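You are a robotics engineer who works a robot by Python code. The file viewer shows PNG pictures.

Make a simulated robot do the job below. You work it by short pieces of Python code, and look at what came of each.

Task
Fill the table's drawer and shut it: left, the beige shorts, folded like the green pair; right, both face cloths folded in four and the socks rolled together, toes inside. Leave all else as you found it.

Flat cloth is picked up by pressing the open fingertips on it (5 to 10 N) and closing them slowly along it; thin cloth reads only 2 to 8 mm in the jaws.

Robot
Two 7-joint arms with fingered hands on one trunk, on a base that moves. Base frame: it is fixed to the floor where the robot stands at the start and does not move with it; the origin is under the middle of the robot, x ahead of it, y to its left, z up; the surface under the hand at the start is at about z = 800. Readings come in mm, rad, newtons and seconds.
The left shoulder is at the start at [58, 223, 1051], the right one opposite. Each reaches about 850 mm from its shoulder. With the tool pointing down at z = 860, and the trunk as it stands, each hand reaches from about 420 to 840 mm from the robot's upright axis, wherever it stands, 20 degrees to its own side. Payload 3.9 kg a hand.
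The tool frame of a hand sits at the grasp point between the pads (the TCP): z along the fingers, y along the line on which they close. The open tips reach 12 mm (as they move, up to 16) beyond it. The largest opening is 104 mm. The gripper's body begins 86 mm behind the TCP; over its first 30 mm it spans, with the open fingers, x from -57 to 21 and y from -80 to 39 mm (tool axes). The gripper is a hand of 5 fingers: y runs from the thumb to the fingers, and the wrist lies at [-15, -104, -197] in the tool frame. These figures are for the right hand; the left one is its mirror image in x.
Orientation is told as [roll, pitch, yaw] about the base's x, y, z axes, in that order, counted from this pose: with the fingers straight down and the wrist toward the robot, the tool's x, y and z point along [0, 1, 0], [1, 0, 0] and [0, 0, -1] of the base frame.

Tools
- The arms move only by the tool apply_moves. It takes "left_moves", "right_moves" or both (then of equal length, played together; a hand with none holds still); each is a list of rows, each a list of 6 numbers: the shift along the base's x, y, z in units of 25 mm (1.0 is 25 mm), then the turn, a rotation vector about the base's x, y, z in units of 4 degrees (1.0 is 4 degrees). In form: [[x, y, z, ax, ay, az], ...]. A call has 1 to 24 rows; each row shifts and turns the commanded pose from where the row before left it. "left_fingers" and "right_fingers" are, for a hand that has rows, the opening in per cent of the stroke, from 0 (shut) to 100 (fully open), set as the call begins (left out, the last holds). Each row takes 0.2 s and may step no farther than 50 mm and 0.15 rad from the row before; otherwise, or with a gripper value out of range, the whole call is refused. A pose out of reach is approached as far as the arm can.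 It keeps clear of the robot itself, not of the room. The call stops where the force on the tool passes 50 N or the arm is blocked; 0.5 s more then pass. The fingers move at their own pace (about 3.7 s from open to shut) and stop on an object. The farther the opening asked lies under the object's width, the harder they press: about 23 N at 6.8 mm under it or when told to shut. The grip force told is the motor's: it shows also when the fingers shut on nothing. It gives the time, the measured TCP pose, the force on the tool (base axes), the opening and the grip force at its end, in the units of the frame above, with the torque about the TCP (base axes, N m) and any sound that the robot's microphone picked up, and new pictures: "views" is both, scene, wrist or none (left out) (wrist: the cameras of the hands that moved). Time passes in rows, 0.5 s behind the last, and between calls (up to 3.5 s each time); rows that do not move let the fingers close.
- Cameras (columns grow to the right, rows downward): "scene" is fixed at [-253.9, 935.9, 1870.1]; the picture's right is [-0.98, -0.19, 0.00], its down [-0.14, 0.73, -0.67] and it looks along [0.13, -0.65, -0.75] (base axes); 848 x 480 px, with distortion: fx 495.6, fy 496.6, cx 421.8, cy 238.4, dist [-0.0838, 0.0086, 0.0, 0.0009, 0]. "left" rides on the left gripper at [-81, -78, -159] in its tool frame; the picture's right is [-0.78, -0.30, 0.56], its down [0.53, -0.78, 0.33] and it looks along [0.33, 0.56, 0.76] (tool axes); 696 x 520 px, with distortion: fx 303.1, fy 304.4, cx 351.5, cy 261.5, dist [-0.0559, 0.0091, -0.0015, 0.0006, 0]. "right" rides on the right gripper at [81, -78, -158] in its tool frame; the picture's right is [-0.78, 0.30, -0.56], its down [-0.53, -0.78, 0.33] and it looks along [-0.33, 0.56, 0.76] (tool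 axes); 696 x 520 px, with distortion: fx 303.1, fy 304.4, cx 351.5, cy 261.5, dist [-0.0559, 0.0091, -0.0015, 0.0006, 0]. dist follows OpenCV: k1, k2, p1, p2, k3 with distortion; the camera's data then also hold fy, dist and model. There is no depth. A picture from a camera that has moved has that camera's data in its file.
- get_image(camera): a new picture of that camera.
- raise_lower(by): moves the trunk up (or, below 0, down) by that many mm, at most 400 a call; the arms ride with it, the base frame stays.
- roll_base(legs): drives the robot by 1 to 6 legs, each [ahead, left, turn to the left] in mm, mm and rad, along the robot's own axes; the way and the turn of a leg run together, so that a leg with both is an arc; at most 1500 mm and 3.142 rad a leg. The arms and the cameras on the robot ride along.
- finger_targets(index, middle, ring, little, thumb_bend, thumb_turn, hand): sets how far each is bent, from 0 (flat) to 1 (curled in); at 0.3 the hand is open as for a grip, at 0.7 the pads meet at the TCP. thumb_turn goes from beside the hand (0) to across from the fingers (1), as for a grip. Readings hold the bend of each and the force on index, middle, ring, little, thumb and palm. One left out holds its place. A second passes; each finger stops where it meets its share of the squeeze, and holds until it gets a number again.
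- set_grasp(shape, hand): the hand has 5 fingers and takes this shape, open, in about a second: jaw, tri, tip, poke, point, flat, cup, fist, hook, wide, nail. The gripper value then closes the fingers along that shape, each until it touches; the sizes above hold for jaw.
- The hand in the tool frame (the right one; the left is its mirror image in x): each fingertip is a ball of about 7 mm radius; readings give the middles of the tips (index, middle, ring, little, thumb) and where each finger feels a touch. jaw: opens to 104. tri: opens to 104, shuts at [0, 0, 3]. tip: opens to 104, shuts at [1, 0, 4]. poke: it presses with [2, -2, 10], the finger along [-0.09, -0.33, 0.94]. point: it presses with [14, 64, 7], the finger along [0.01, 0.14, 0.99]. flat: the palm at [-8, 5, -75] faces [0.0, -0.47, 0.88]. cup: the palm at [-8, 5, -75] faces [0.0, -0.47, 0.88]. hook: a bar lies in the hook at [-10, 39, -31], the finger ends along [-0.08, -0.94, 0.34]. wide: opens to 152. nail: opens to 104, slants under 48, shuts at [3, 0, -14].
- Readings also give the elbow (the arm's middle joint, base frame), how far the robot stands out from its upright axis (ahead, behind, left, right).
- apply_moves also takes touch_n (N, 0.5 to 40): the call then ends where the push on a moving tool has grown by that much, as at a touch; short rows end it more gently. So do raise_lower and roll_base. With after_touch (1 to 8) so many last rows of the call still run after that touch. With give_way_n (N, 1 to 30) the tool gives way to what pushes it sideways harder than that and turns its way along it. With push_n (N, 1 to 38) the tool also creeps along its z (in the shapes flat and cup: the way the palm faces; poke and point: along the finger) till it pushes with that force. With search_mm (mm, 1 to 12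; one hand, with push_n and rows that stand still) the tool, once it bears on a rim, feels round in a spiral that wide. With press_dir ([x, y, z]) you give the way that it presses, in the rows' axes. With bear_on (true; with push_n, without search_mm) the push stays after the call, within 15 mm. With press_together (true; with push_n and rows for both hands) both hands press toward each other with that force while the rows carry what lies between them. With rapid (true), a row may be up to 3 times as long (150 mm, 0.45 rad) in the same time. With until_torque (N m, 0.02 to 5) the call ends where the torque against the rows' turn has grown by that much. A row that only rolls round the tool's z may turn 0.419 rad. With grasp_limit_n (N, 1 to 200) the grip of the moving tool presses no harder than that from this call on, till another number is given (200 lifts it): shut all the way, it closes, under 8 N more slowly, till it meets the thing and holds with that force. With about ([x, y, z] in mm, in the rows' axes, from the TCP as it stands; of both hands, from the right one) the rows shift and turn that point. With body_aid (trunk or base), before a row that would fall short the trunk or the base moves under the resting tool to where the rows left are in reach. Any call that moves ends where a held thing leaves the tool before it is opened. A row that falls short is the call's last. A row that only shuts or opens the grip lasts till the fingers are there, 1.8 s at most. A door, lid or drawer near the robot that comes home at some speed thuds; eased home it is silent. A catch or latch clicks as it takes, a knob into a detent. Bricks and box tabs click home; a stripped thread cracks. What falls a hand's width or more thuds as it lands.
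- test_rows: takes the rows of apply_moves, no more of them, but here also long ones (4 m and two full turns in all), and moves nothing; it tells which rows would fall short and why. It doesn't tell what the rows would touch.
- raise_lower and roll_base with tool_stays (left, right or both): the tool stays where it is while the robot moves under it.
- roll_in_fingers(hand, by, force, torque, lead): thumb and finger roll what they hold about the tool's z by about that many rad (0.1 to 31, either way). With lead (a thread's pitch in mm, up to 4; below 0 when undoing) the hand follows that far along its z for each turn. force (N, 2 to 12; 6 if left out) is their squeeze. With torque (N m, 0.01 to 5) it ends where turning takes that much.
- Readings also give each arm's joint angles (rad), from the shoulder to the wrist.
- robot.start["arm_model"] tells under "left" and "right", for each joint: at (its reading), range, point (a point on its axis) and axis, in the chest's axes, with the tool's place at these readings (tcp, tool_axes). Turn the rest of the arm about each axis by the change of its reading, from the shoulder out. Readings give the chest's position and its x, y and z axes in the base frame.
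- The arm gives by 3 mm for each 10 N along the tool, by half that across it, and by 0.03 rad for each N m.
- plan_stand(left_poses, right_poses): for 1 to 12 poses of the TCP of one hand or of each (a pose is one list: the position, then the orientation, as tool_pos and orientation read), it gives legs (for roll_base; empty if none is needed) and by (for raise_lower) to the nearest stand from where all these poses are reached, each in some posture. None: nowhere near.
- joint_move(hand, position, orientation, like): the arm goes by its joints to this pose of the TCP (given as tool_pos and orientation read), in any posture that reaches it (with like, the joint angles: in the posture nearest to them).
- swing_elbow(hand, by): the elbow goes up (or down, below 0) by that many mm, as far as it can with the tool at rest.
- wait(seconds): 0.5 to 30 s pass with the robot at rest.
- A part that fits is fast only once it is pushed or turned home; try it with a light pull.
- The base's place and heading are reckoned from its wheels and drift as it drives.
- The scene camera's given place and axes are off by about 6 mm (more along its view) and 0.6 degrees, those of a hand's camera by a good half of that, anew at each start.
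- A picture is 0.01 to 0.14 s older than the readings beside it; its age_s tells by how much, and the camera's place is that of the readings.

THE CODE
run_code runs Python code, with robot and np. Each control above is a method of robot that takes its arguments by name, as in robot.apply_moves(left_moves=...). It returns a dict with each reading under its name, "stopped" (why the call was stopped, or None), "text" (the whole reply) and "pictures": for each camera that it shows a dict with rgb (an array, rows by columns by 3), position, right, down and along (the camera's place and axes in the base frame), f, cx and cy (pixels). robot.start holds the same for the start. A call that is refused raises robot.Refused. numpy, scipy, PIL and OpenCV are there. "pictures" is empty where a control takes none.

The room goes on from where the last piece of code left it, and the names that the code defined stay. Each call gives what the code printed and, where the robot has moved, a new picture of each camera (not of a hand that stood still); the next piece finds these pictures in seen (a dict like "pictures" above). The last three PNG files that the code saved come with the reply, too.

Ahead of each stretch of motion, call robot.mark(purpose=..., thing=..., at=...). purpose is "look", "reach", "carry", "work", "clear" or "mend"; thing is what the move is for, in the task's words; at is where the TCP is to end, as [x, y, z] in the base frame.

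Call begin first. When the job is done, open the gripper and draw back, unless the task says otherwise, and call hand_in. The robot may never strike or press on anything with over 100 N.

Request:
begin()

```text
The code runs in /workdir/runs/start0.
time: 0.0
left_tool_pos: [502.8, 334.6, 832.9]
left_orientation: [0.0, 0.002, -0.002]
left_wrist_force: [0.0, 0.0, 0.0]
left_torque: [0.0, 0.0, 0.0]
left_width: 103.6
left_grasp_force: 0.0
left_shape: jaw
left_bend: [0.3, 0.3, 0.3, 0.3, 0.3, 0.97]
left_finger forces: [0.1, 0.0, 0.0, 0.1, 0.0, 0.1]
left_fingertips: [[-5.9, 58.5, 3.0], [11.0, 58.9, 4.3], [27.4, 59.6, -0.7], [42.8, 56.6, -18.4], [0.4, -58.7, 1.8]]
left_joint angles: [0.698, 1.014, -0.318, 2.049, 0.876, -1.482, 0.567]
left_elbow: [165.0, 498.0, 906.0]
right_tool_pos: [587.0, -175.8, 839.6]
right_orientation: [0.0, 0.002, 0.0]
right_wrist_force: [0.0, 0.0, 0.0]
right_torque: [0.0, 0.0, 0.0]
right_width: 103.6
right_grasp_force: 0.1
right_shape: jaw
right_bend: [0.3, 0.3, 0.3, 0.3, 0.3, 0.97]
right_finger forces: [0.1, 0.1, 0.0, 0.0, 0.0, 0.0]
right_fingertips: [[6.1, 57.4, 3.1], [-11.0, 58.9, 3.2], [-27.5, 59.6, 0.0], [-43.6, 56.9, -19.2], [-0.1, -59.5, 1.7]]
right_joint angles: [1.299, 0.688, -1.012, 1.796, -2.374, 1.499, -2.243]
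right_elbow: [301.0, -418.0, 948.0]
trunk travel left (down, up): [-175.0, 216.0]
robot x, y, heading: [1.3, -1.7, 0.0]
stands out: [660.0, 420.0, 580.0, 500.0]
chest position: [20.2, 0.7, 1056.7]
chest axes: [[0.9857, -0.0001, -0.1684], [0.0, 1.0, -0.0007], [0.1684, 0.0007, 0.9857]]
at 0 s; pictures: scene, right, left
```

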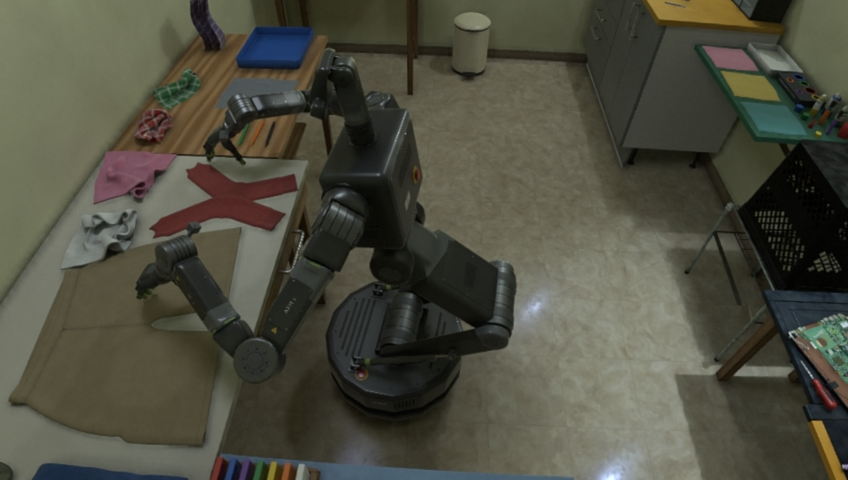

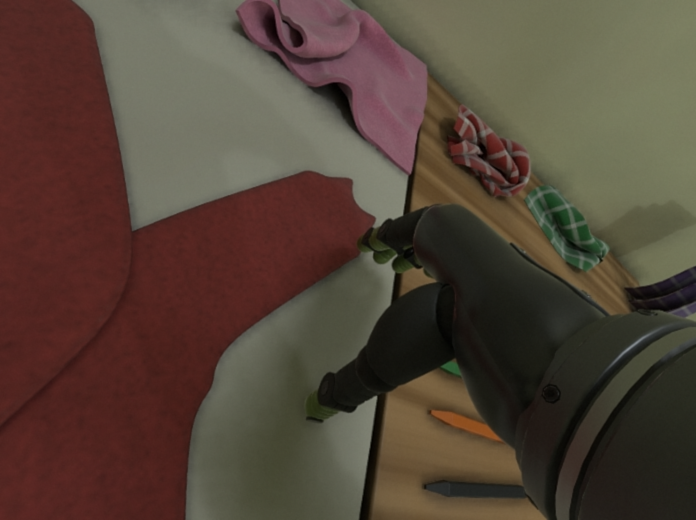

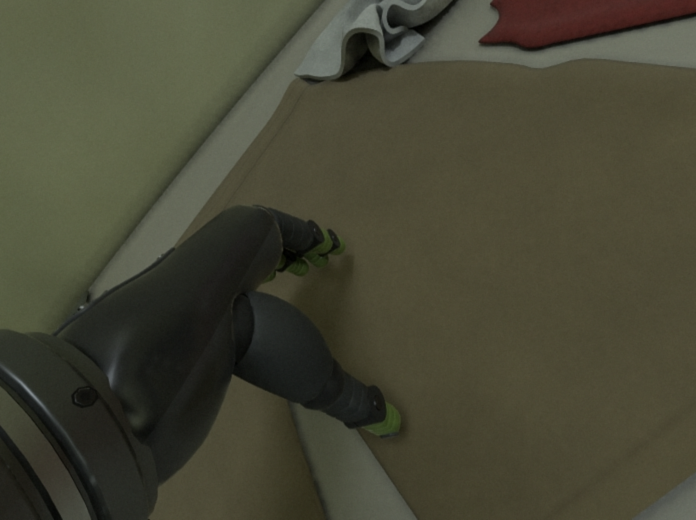

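```python
import numpy as np, cv2
from PIL import Image
print(robot.start.keys())
print(robot.start['arm_model'])
s=robot.start['pictures']
for k,v in s.items():
    print(k,{a:b for a,b in v.items() if a!='rgb'})
im=s['scene']['rgb']
Image.fromarray(im).resize((1696,960),Image.LANCZOS).save('s0.png')
Image.fromarray(im[120:480,0:400]).resize((1600,1440),Image.LANCZOS).save('s1.png')
print([m for m in dir(robot) if not m.startswith('_')])
```

```text
dict_keys(['stopped', 'text', 'time', 'left_tool_pos', 'left_orientation', 'left_wrist_force', 'left_torque', 'left_width', 'left_grasp_force', 'left_shape', 'left_bend', 'left_finger forces', 'left_fingertips', 'left_joint angles', 'left_elbow', 'right_tool_pos', 'right_orientation', 'right_wrist_force', 'right_torque', 'right_width', 'right_grasp_force', 'right_shape', 'right_bend', 'right_finger forces', 'right_fingertips', 'right_joint angles', 'right_elbow', 'trunk travel left (down, up)', 'robot x, y, heading', 'stands out', 'chest position', 'chest axes', 'pictures', 'arm_model'])
{'left': {'at': [0.69813, 1.01351, -0.3173, 2.04884, 0.87598, -1.48196, 0.56793], 'range': [[-1.15192, 2.96706], [-0.40143, 2.56563], [-2.56563, 2.56563], [0.03491, 2.51327], [-2.86234, 2.86234], [-2.00713, 2.00713], [-3.00197, 3.00197]], 'point': [[38.0, 152.8, 0.5], [38.0, 222.3, 0.5], [71.4, 305.8, -39.2], [167.5, 497.2, -123.6], [243.7, 458.7, -73.9], [375.3, 348.3, 39.1], [415.4, 348.3, 1.4]], 'axis': [[0.0001, -1.0, -0.0007], [0.7648, -0.0003, 0.6442], [-0.3406, -0.849, 0.404], [0.2808, -0.5019, -0.8181], [-0.64, 0.5372, -0.5493], [-0.3696, -0.842, -0.3929], [-0.7278, -0.0005, 0.6858]], 'slides': [False, False, False, False, False, False, False], 'tcp': [511.5, 333.4, -137.8], 'tool_axes': [[0.0008, 1.0, 0.0016], [0.9857, -0.0011, 0.1685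], [0.1685, 0.0015, -0.9857]]}, 'right': {'at': [1.29835, 0.68783, -1.01281, 1.79507, -2.37382, 1.49854, -2.2431], 'range': [[-1.15192, 2.96706], [-0.40143, 2.56563], [-2.56563, 2.56563], [0.03491, 2.51327], [-2.86234, 2.86234], [-2.00713, 2.00713], [-3.00197, 3.00197]], 'point': [[38.0, -154.2, 0.3], [38.0, -223.8, 0.2], [111.2, -286.1, -20.1], [295.1, -418.6, -60.2], [358.9, -352.5, -23.6], [457.2, -192.1, 59.4], [497.3, -192.1, 21.7]], 'axis': [[0.0001, -1.0, -0.0007], [-0.2674, 0.0006, -0.9636], [0.7446, -0.6346, -0.207], [-0.097, -0.4097, 0.907], [0.4782, 0.78, 0.4035], [-0.5364, 0.6233, -0.5691], [0.7281, 0.0008, -0.6855]], 'slides': [False, False, False, False, False, False, False], 'tcp': [593.5, -176.9, -117.4], 'tool_axes': [[-0.0002, 1.0, 0.001], [0.9856, 0.0, 0.169], [0.169, 0.001, -0.9856]]}}
scene {'position': array([-253.9,  935.9, 1870.1]), 'right': array([-0.9812, -0.1929,  0.    ]), 'down': array([-0.1437,  0.7312, -0.6668]), 'along': array([ 0.1286, -0.6543, -0.7452]), 'f': 495.6, 'cx': 421.8, 'cy': 238.4, 'fy': 496.6, 'dist': array([-0.0838,  0.0086,  0.    ,  0.0009,  0.    ]), 'model': 'radial', 'age_s': 0.103}
right {'position': array([509.5, -94.4, 998.2]), 'right': array([ 0.2972, -0.7755,  0.557 ]), 'down': array([-0.7767, -0.5356, -0.3313]), 'along': array([ 0.5553, -0.3342, -0.7616]), 'f': 303.1, 'cx': 351.5, 'cy': 261.5, 'fy': 304.4, 'dist': array([-0.0559,  0.0091, -0.0015,  0.0006,  0.    ]), 'model': 'radial', 'age_s': 0.117}
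left {'position': array([424.7, 253.1, 990.9]), 'right': array([-0.2969, -0.7762, -0.5562]), 'down': array([-0.7773,  0.5348, -0.3315]), 'along': array([ 0.5548,  0.3339, -0.7621]), 'f': 303.1, 'cx': 351.5, 'cy': 261.5, 'fy': 304.4, 'dist': array([-0.0559,  0.0091, -0.0015,  0.0006,  0.    ]), 'model': 'radial', 'age_s': 0.103}
['Refused', 'start']
at 0 s; pictures: s0.png, s1.png
```

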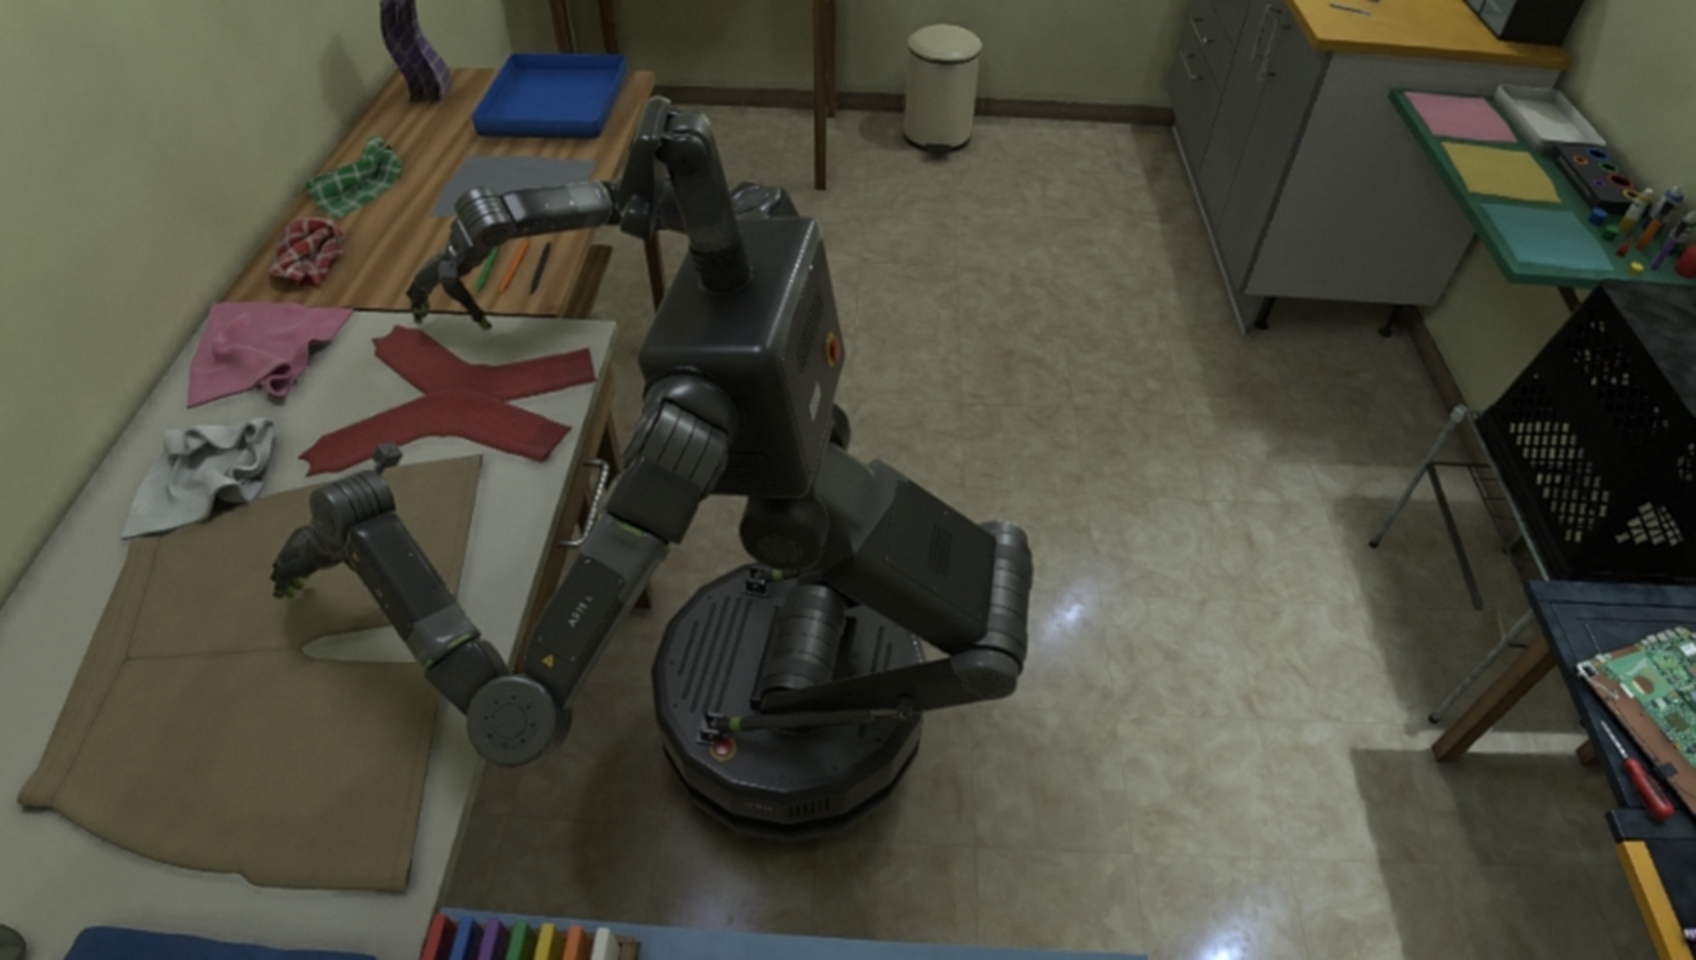

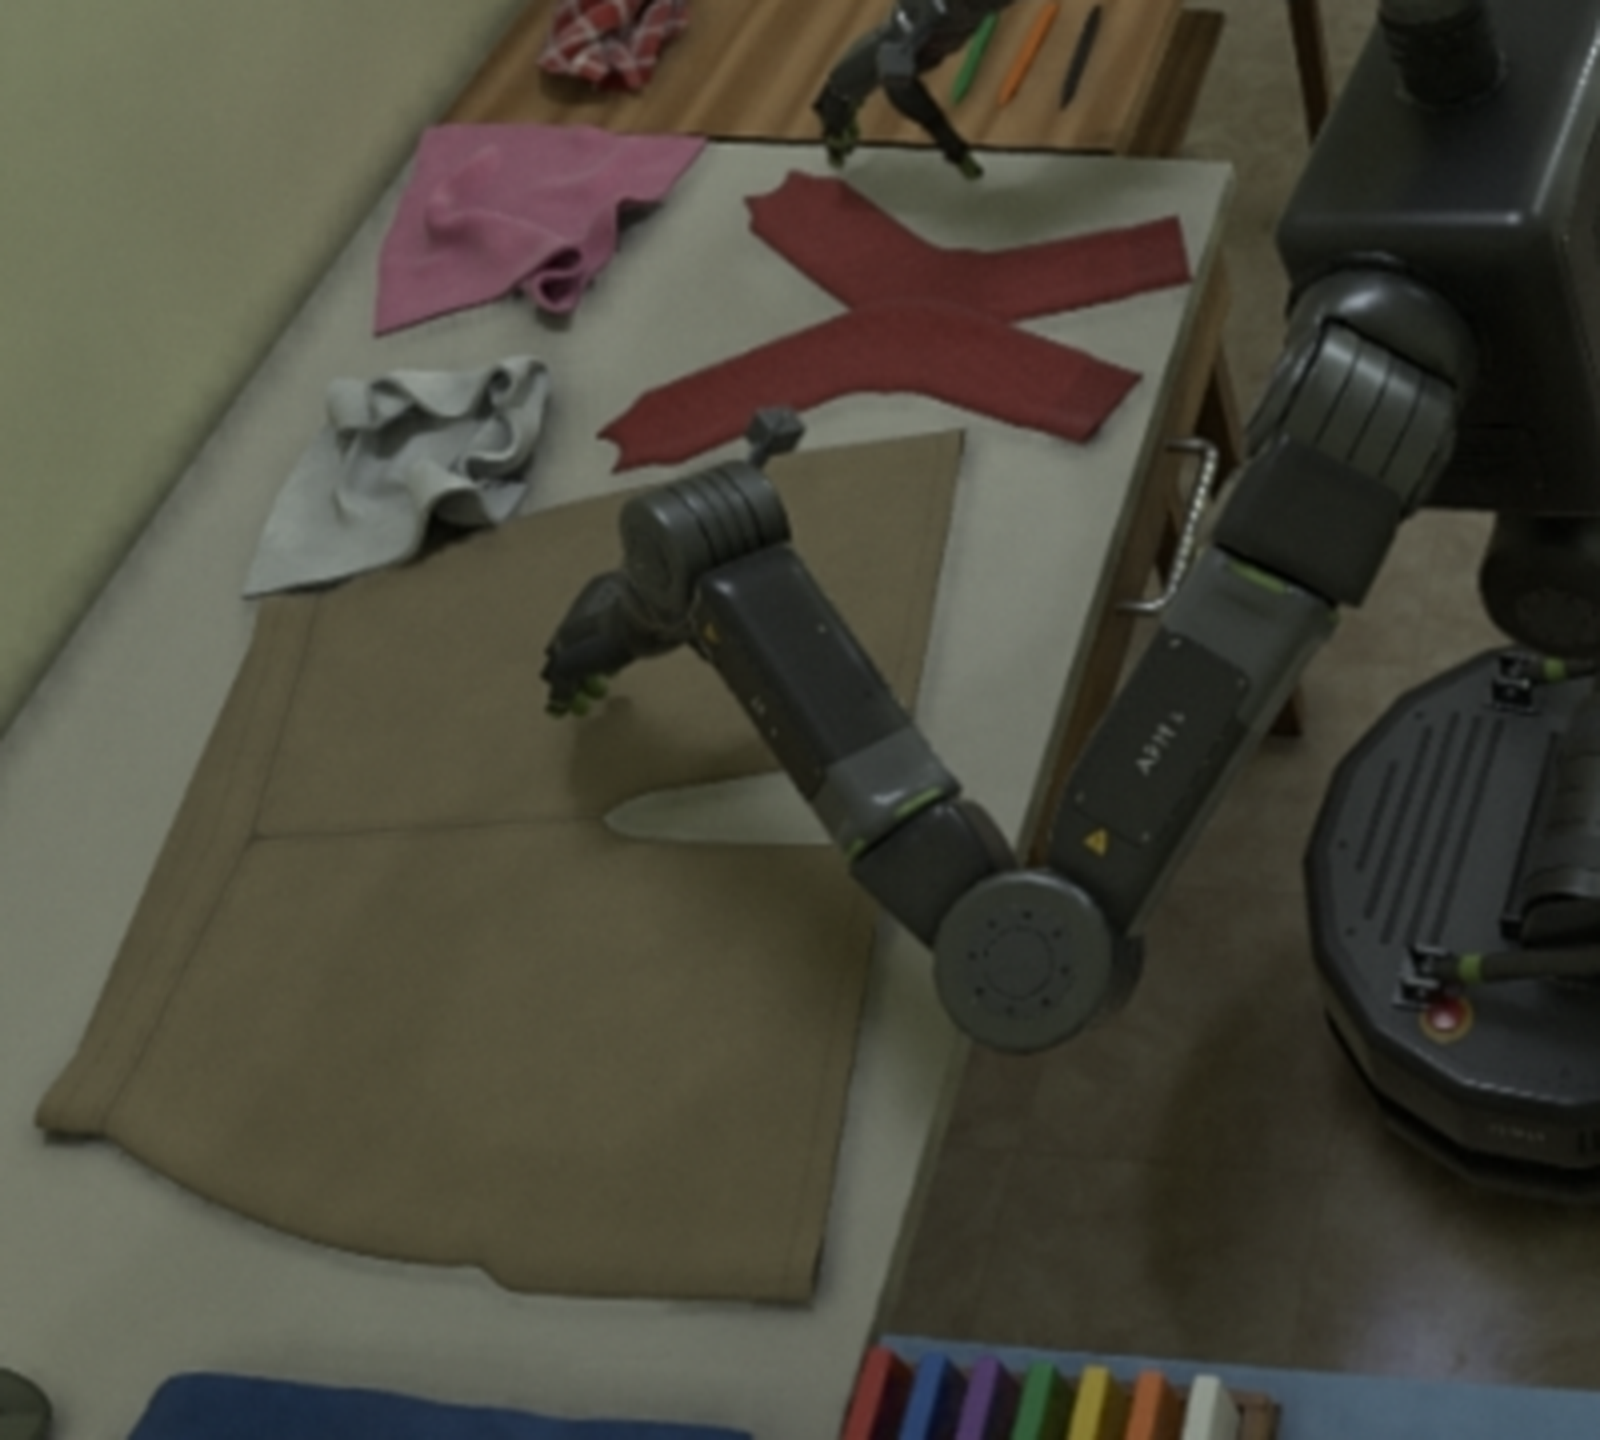

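```python
def K(p): return np.array([[p['f'],0,p['cx']],[0,p.get('fy',p['f']),p['cy']],[0,0,1.]])
def Rm(p): return np.array([p['right'],p['down'],p['along']],float)
def proj(p,P):
    P=np.asarray(P,float).reshape(-1,3)
    c=(P-np.array(p['position']))@Rm(p).T
    x=c[:,0]/c[:,2]; y=c[:,1]/c[:,2]
    k1,k2,p1,p2,k3=p['dist']
    r2=x*x+y*y
    d=1+k1*r2+k2*r2*r2+k3*r2**3
    xd=x*d+2*p1*x*y+p2*(r2+2*x*x); yd=y*d+p1*(r2+2*y*y)+2*p2*x*y
    uv=np.stack([p['f']*xd+p['cx'],p['fy']*yd+p['cy']],1)
    uv[(c[:,2]<=1)|(r2>4)]=-1e4
    return uv
def ray(p,u,v):
    n=cv2.undistortPointsIter(np.array([[[u,v]]],float),K(p),np.array(p['dist'],float),None,None,(3,50,1e-9))[0,0]
    d=np.array([n[0],n[1],1.])@Rm(p)
    return np.array(p['position'],float),d/np.linalg.norm(d)
def bp(p,u,v,z=800):
    o,d=ray(p,u,v); return o+d*(z-o[2])/d[2]
def tri(obs):
    A=np.zeros((3,3));b=np.zeros(3)
    rs=[ray(*o) for o in obs]
    for o,d in rs:
        M=np.eye(3)-np.outer(d,d);A+=M;b+=M@o
    X=np.linalg.solve(A,b)
    return X,[float(np.linalg.norm(np.cross(X-o,d))) for o,d in rs]
def ortho(p,xr=(150,950),yr=(-350,1050),z=800,s=1.2,grid=50,name=None,gain=1.0,pts=None):
    # picture up = +x, picture left = +y
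    H=int((xr[1]-xr[0])*s);W=int((yr[1]-yr[0])*s)
    X=xr[1]-(np.arange(H)+.5)/s;Y=yr[1]-(np.arange(W)+.5)/s
    YY,XX=np.meshgrid(Y,X)
    uv=proj(p,np.stack([XX.ravel(),YY.ravel(),np.full(XX.size,z)],1)).reshape(H,W,2).astype(np.float32)
    o=cv2.remap(np.ascontiguousarray(p['rgb']),uv[...,0],uv[...,1],cv2.INTER_CUBIC)
    o=np.clip(o.astype(float)*gain,0,255).astype(np.uint8)
    if grid:
        g=o.copy()
        for x in range(int(np.ceil(xr[0]/grid))*grid,int(xr[1])+1,grid):
            r=int((xr[1]-x)*s);cv2.line(g,(0,r),(W,r),(255,255,255),1)
        for y in range(int(np.ceil(yr[0]/grid))*grid,int(yr[1])+1,grid):
            c=int((yr[1]-y)*s);cv2.line(g,(c,0),(c,H),(255,255,255),1)
        o=cv2.addWeighted(o,.8,g,.2,0)
        for x in range(int(np.ceil(xr[0]/grid))*grid,int(xr[1])+1,grid):
            r=int((xr[1]-x)*s);cv2.putText(o,str(x),(2,r-2),0,.45,(255,255,0),1)
        for y in range(int(np.ceil(yr[0]/grid))*grid,int(yr[1])+1,grid):
            c=int((yr[1]-y)*s);cv2.putText(o,str(y),(c+2,12),0,.45,(255,255,0),1)
    if pts is not None:
        for q in pts:
            cv2.circle(o,(int((yr[1]-q[1])*s),int((xr[1]-q[0])*s)),4,(0,255,255),1)
    if name: Image.fromarray(o).save(name)
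    return o
def crop(p,x0,y0,x1,y1,k,name,gain=1.0):
    a=np.clip(p['rgb'][y0:y1,x0:x1].astype(float)*gain,0,255).astype(np.uint8)
    Image.fromarray(a).resize((int((x1-x0)*k),int((y1-y0)*k)),Image.LANCZOS).save(name)
S0=robot.start['pictures']
ortho(S0['scene'],name='o0.png',gain=1.4)
ortho(S0['left'],name='o1.png',gain=1.6)
ortho(S0['right'],name='o2.png',gain=1.4)
```

```text
at 0 s; pictures: o0.png, o1.png, o2.png
```

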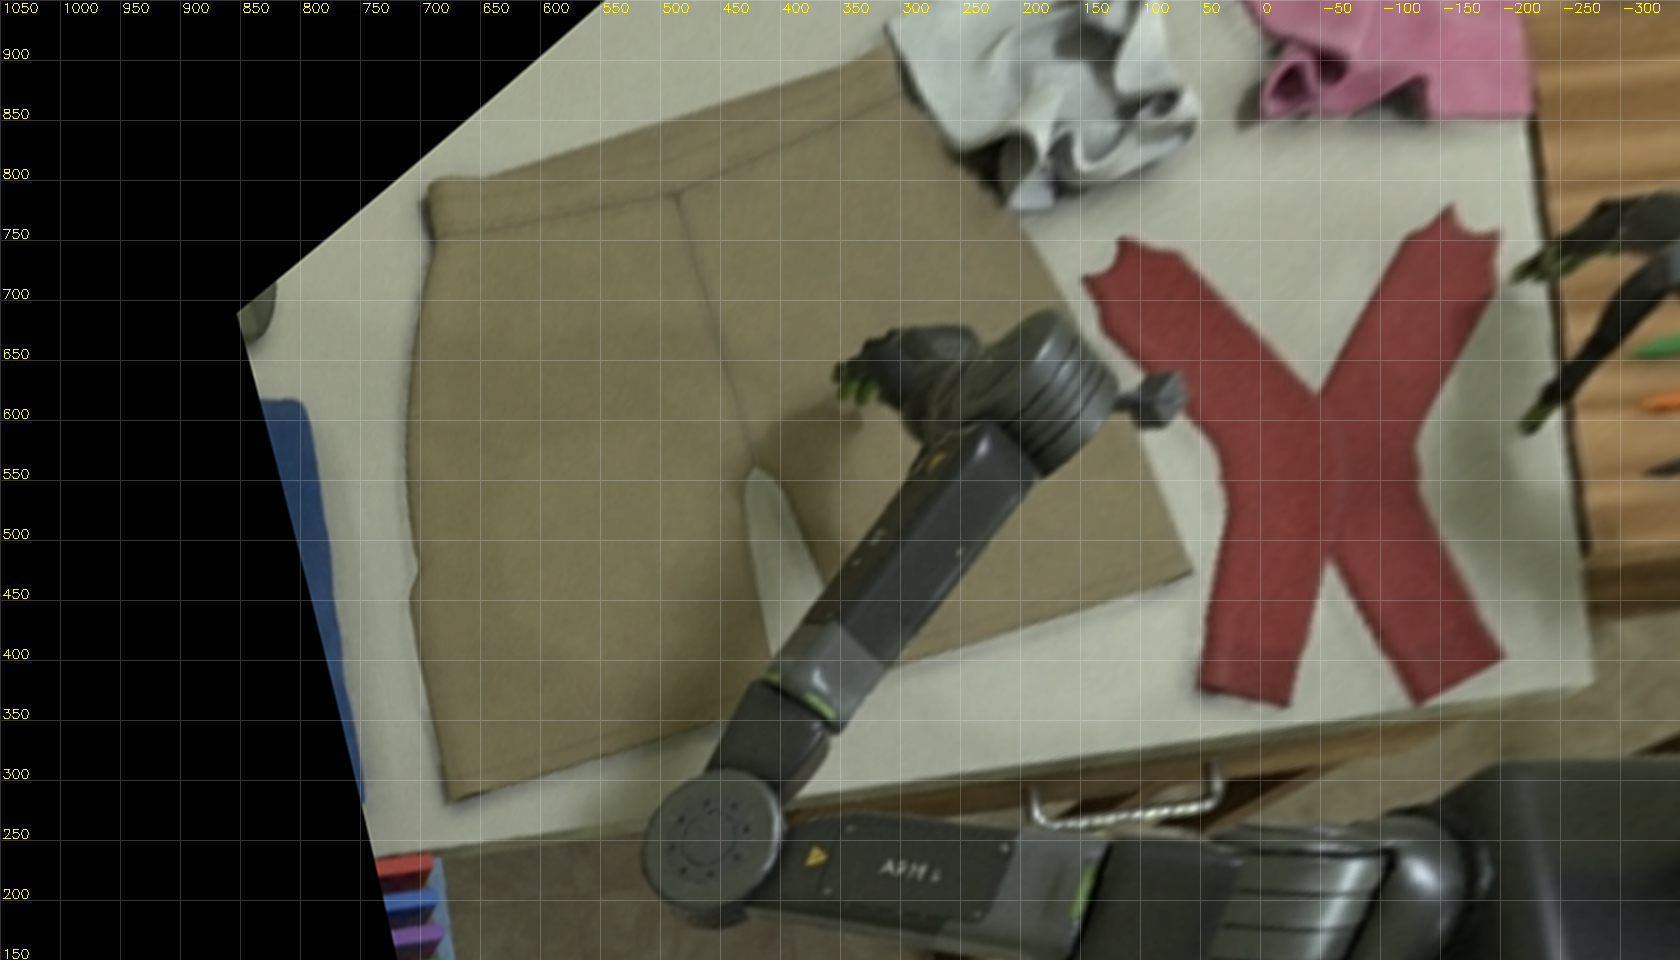

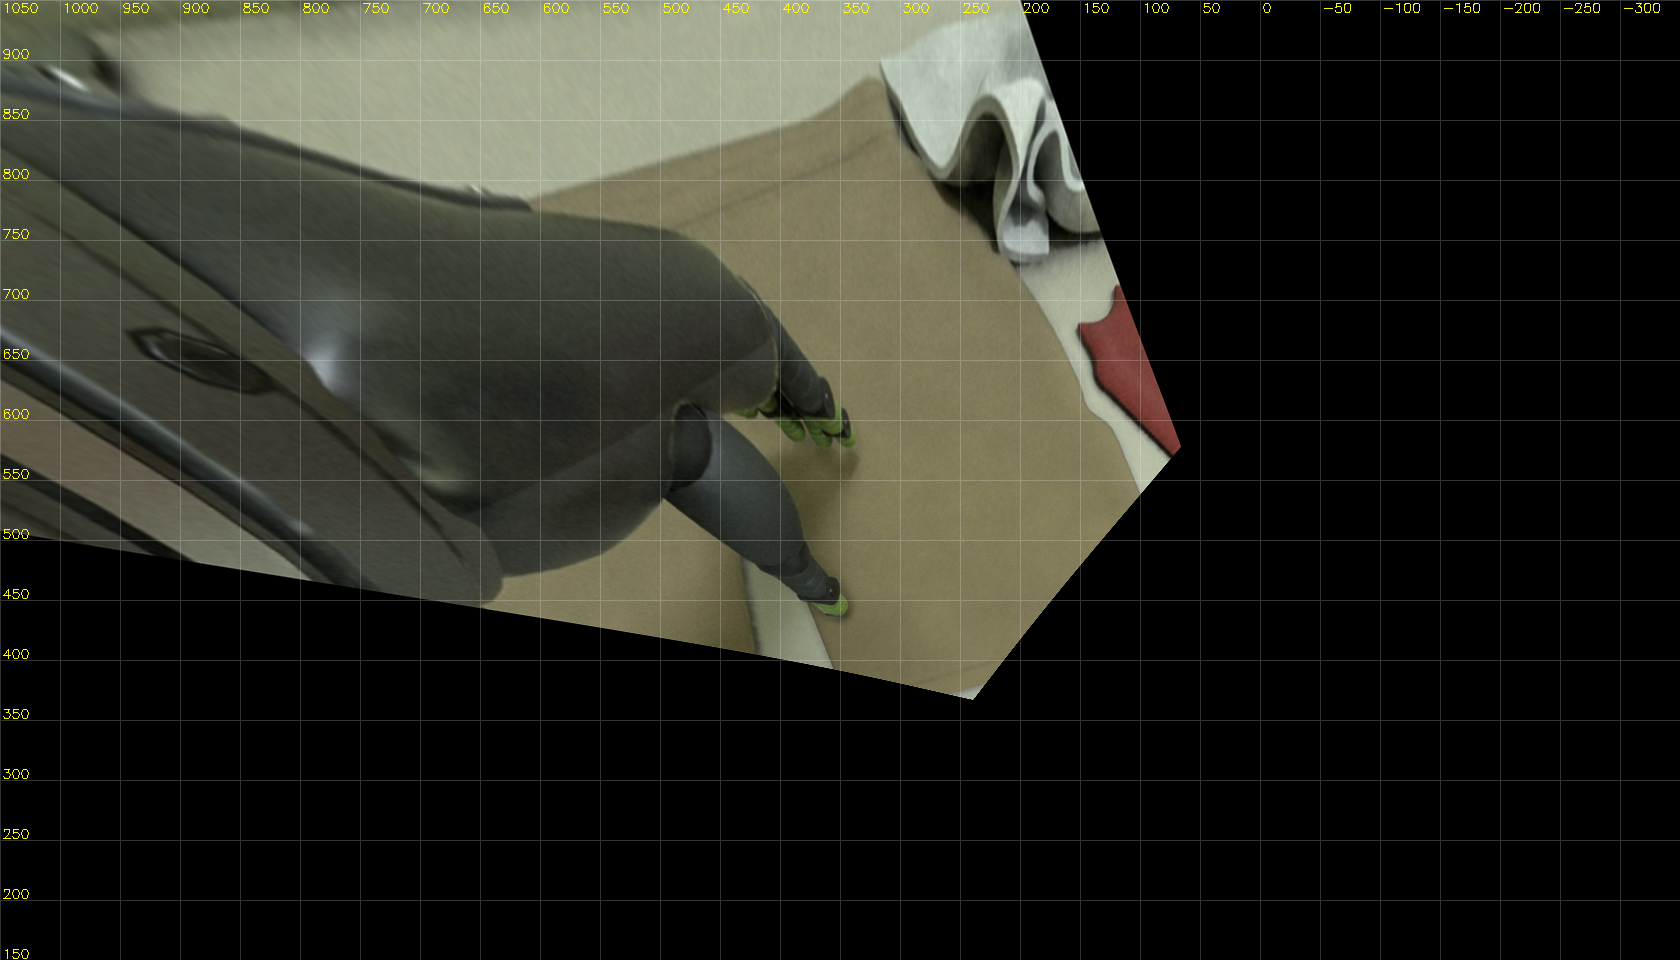

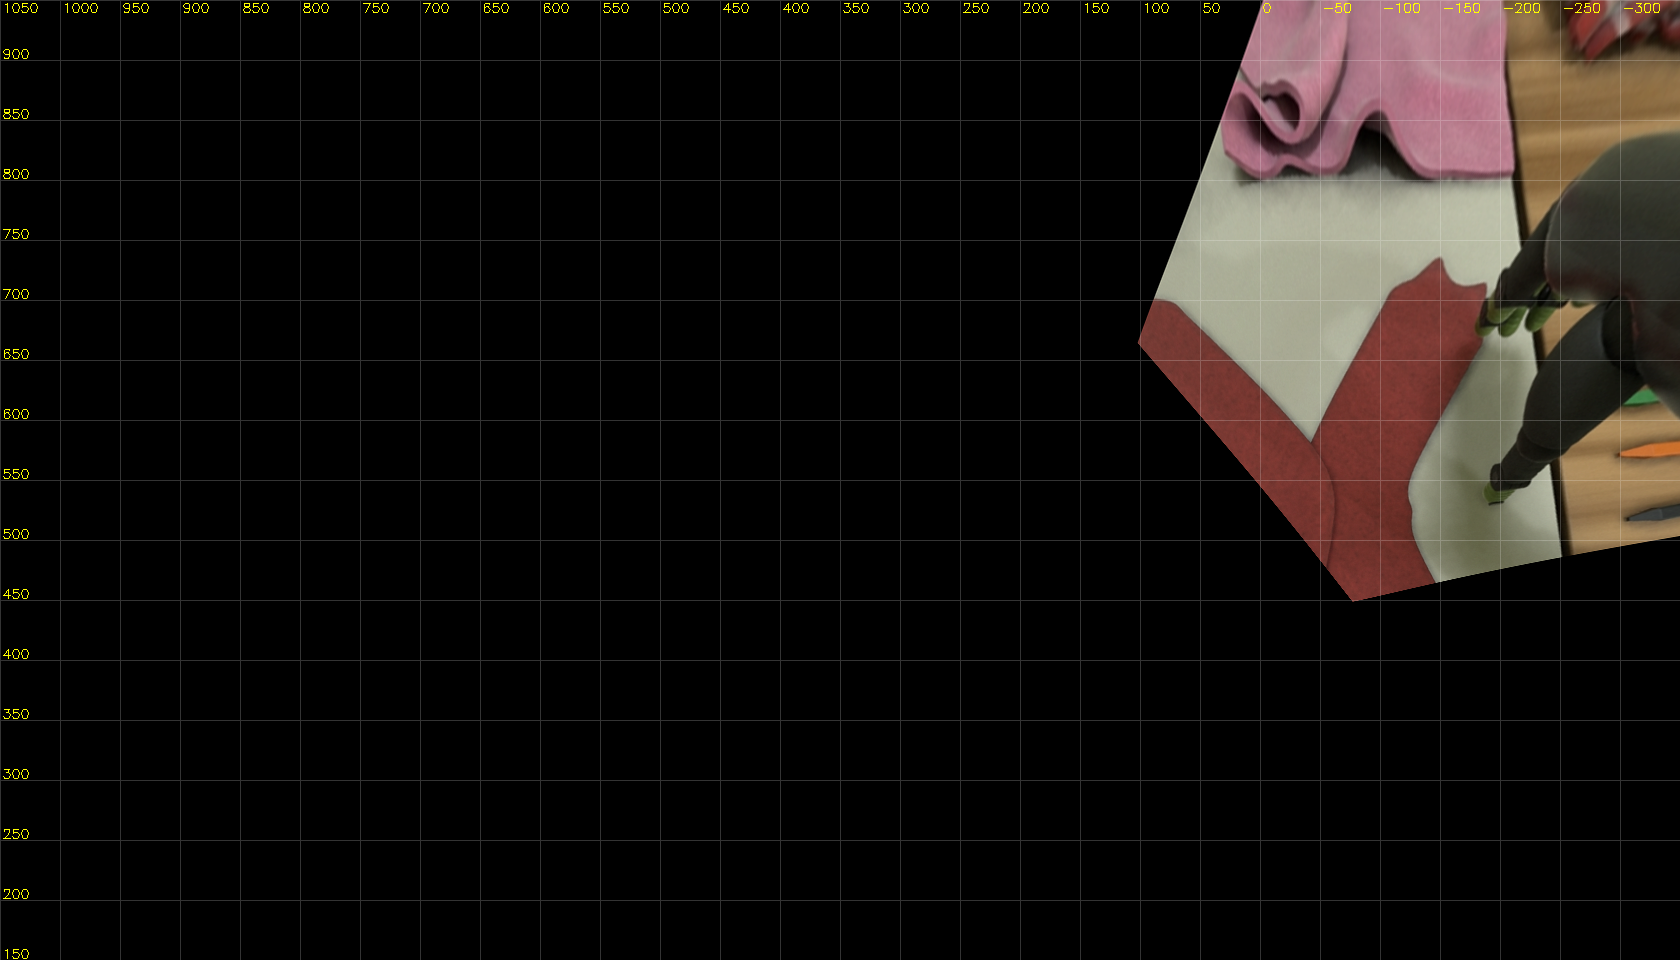

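```python
import time
from scipy.spatial.transform import Rotation as Rot
R0=np.array([[0,1,0],[1,0,0],[0,0,-1.]]).T
def Rtool(o): return Rot.from_euler('xyz',o).as_matrix()@R0
def tips(st,h): return np.array(st[h+'_tool_pos'])+np.array(st[h+'_fingertips'])@Rtool(st[h+'_orientation']).T
st=robot.start
for h in ['left','right']:
    T=tips(st,h);print(h,T,proj(S0['scene'],T),proj(S0[h],T))
def cropg(p,x0,y0,x1,y1,k,name,gain=1.0,pts=None,step=10):
    a=np.clip(p['rgb'][y0:y1,x0:x1].astype(float)*gain,0,255).astype(np.uint8)
    a=cv2.resize(a,None,fx=k,fy=k,interpolation=cv2.INTER_CUBIC)
    for x in range(int(np.ceil(x0/step))*step,x1,step):
        c=int((x-x0+.5)*k);cv2.line(a,(c,0),(c,8),(255,255,0),1);cv2.putText(a,str(x),(c-10,20),0,.38,(255,255,0),1)
    for y in range(int(np.ceil(y0/step))*step,y1,step):
        c=int((y-y0+.5)*k);cv2.line(a,(0,c),(8,c),(255,255,0),1);cv2.putText(a,str(y),(10,c+4),0,.38,(255,255,0),1)
    if pts is not None:
        for u,v in pts: cv2.circle(a,(int((u-x0+.5)*k),int((v-y0+.5)*k)),4,(0,255,255),1)
    Image.fromarray(a).save(name)
cropg(S0['scene'],140,130,320,250,8,'c0.png',1.6,proj(S0['scene'],tips(st,'right')))
cropg(S0['scene'],50,200,230,345,8,'c1.png',1.6,proj(S0['scene'],tips(st,'left')))
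cropg(S0['right'],100,100,460,450,3,'c2.png',1.6,proj(S0['right'],tips(st,'right')),step=20)
```

```text
left [[561.28196602 328.58302411 829.78300608]
 [561.71316441 345.48219551 828.48220868]
 [562.45596156 361.88074272 833.48079868]
 [559.52217345 377.2866411  851.18676328]
 [444.09743481 335.11740609 831.21740352]] [[163.70125551 288.60802756]
 [160.47479061 293.98733295]
 [156.24831864 297.86645058]
 [151.38184112 298.90160615]
 [201.78897213 297.75815227]] [[338.59712388 244.65043106]
 [322.54212349 257.20517044]
 [302.38481116 265.7743479 ]
 [271.96266059 272.26161329]
 [387.73386279 414.49053385]]
right [[ 644.3936852  -169.7         836.38520628]
 [ 645.8934822  -186.8         836.28220648]
 [ 646.5998808  -203.3         839.48080008]
 [ 643.93828617 -219.4         858.68616168]
 [ 527.496719   -175.9         838.01900332]] [[219.5890118  163.092603  ]
 [221.54613505 159.80558062]
 [223.32861531 155.92705254]
 [224.59501139 148.47212815]
 [252.60089538 165.5993722 ]] [[362.84037316 246.73315927]
 [380.49671126 257.78503363]
 [399.22096331 267.25211927]
 [431.76444417 273.38643829]
 [312.87578398 416.86128722]]
at 0 s; pictures: c0.png, c1.png, c2.png
```

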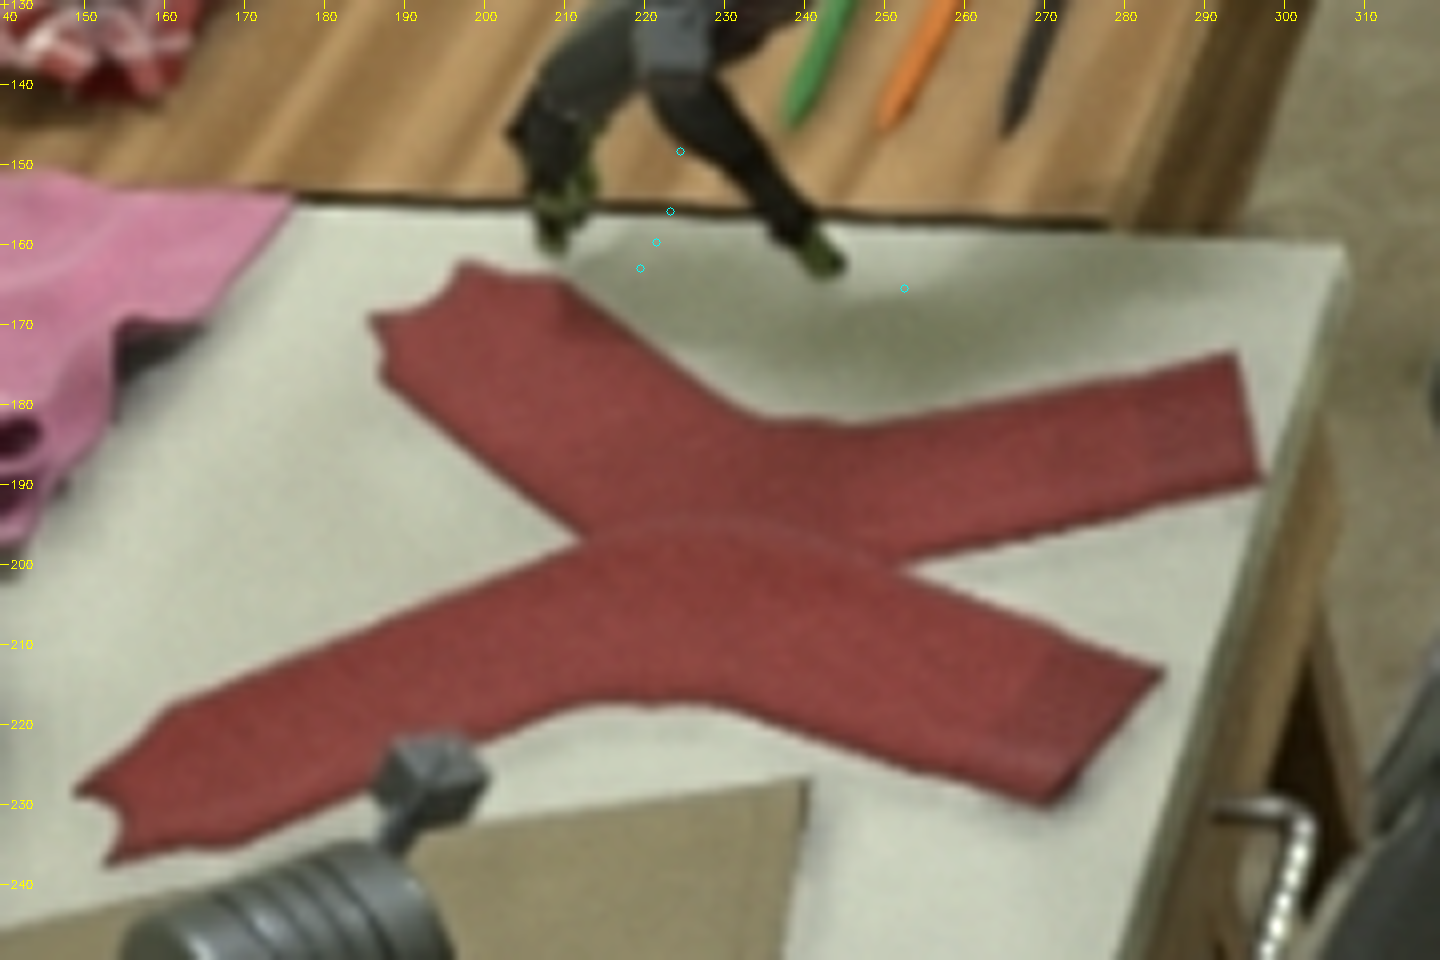

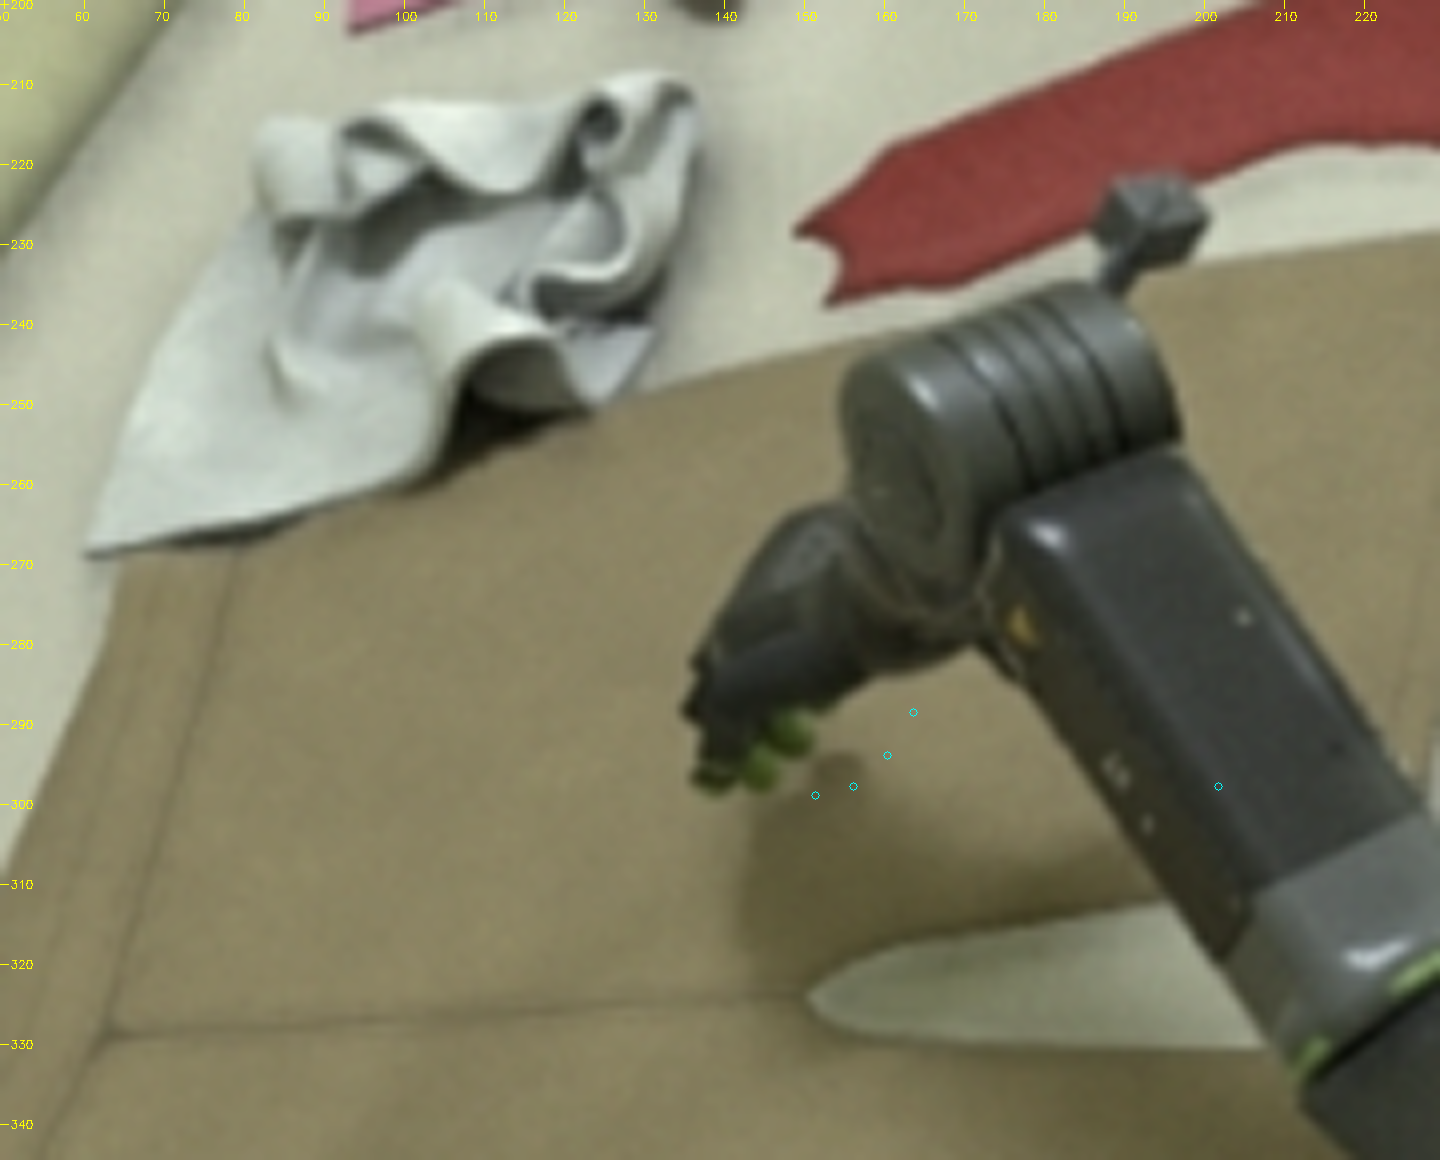

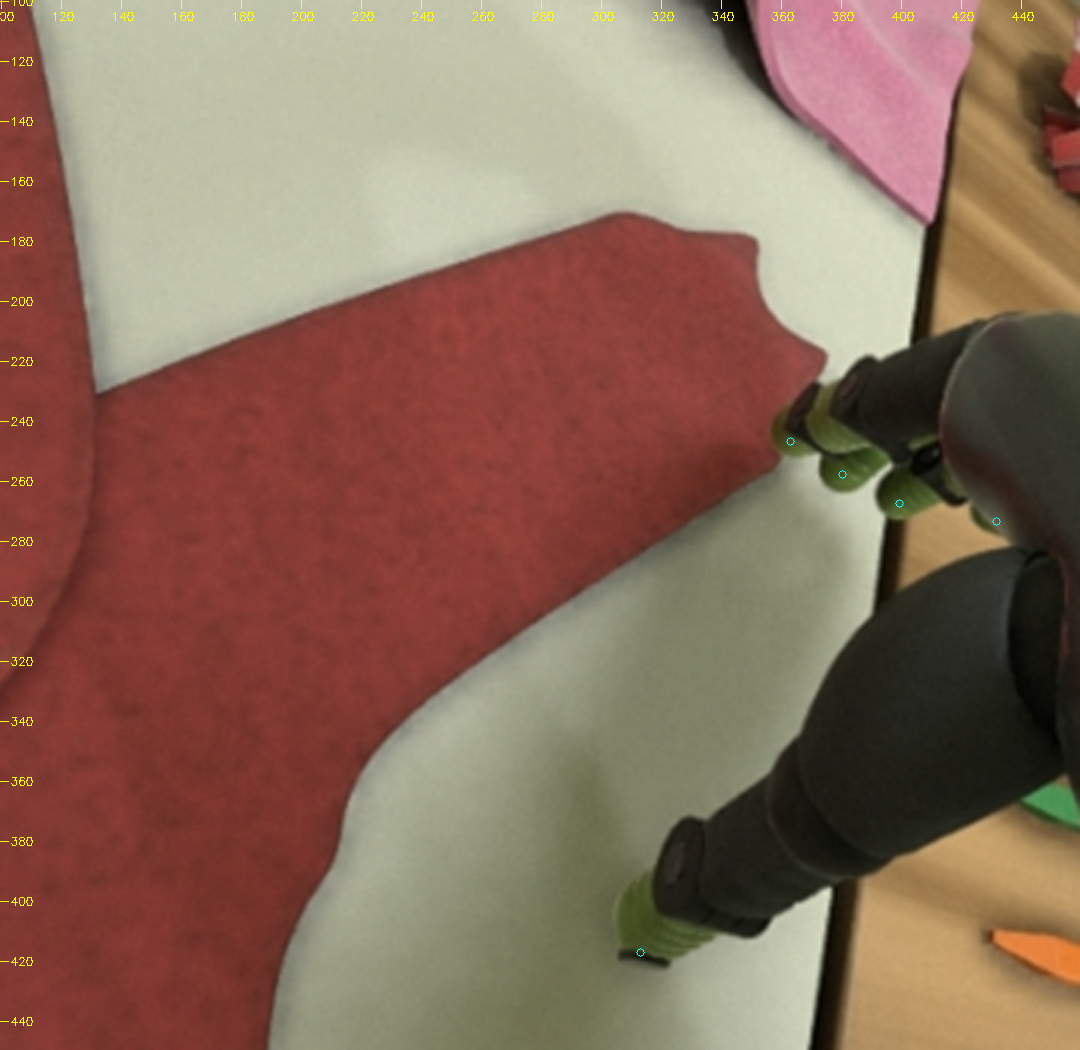

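```python
from scipy.optimize import least_squares
TL=tips(st,'left');TR=tips(st,'right')
known=[(TR[4],(242.5,162.3)),(TR[0],(208.5,159.5)),(TL[1],(148.3,291.3)),(TL[2],(144.3,296)),(TL[3],(139,296.5))]
shared=[('right',(351,179),(186,169)),('right',(374,218),(197.5,162.5)),('right',(132,231),(212.5,197)),('right',(410,174),(176.5,154)),
 ('left',(479,42),(152.5,237.5)),('left',(295,74),(60,269))]
def adj(p,x):
    q=dict(p);R=Rot.from_rotvec(x[:3]).as_matrix()
    for k in ['right','down','along']: q[k]=R@np.array(p[k])
    q['position']=np.array(p['position'])+x[3:6];return q
def res(x):
    q=adj(S0['scene'],x);r=[]
    for P,uv in known: r+=list((proj(q,P)[0]-uv)/0.7)
    for h,a,b in shared: r+=list((proj(q,bp(S0[h],*a,z=x[6]))[0]-b)/1.2)
    r+=list(x[:3]/0.012)+list(x[3:6]/7)
    return np.array(r)
f=least_squares(res,np.r_[np.zeros(6),800.],x_scale=[.01]*3+[5]*4);print(f.x,np.round(f.fun,1))
CAL=f.x[:6]
def SC(p): return adj(p,CAL)
ortho(SC(S0['scene']),xr=(150,1100),name='o0.png',gain=1.4,z=f.x[6])
```

```text
[ 1.52992085e-03  1.34263487e-02 -8.81326851e-03 -4.91819205e+00
 -2.92827778e+00 -3.14822480e+00  8.04360060e+02] [-0.3  0.3  0.7  0.5  0.3  0.6 -0.1 -0.6  0.3  0.2 -0.3 -0.5 -0.5 -0.3
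 -0.3 -1.1 -0.3  0.5  0.4  0.1 -0.6 -0.5  0.1  1.1 -0.7 -0.7 -0.4 -0.4]
at 0 s; pictures: o0.png
```

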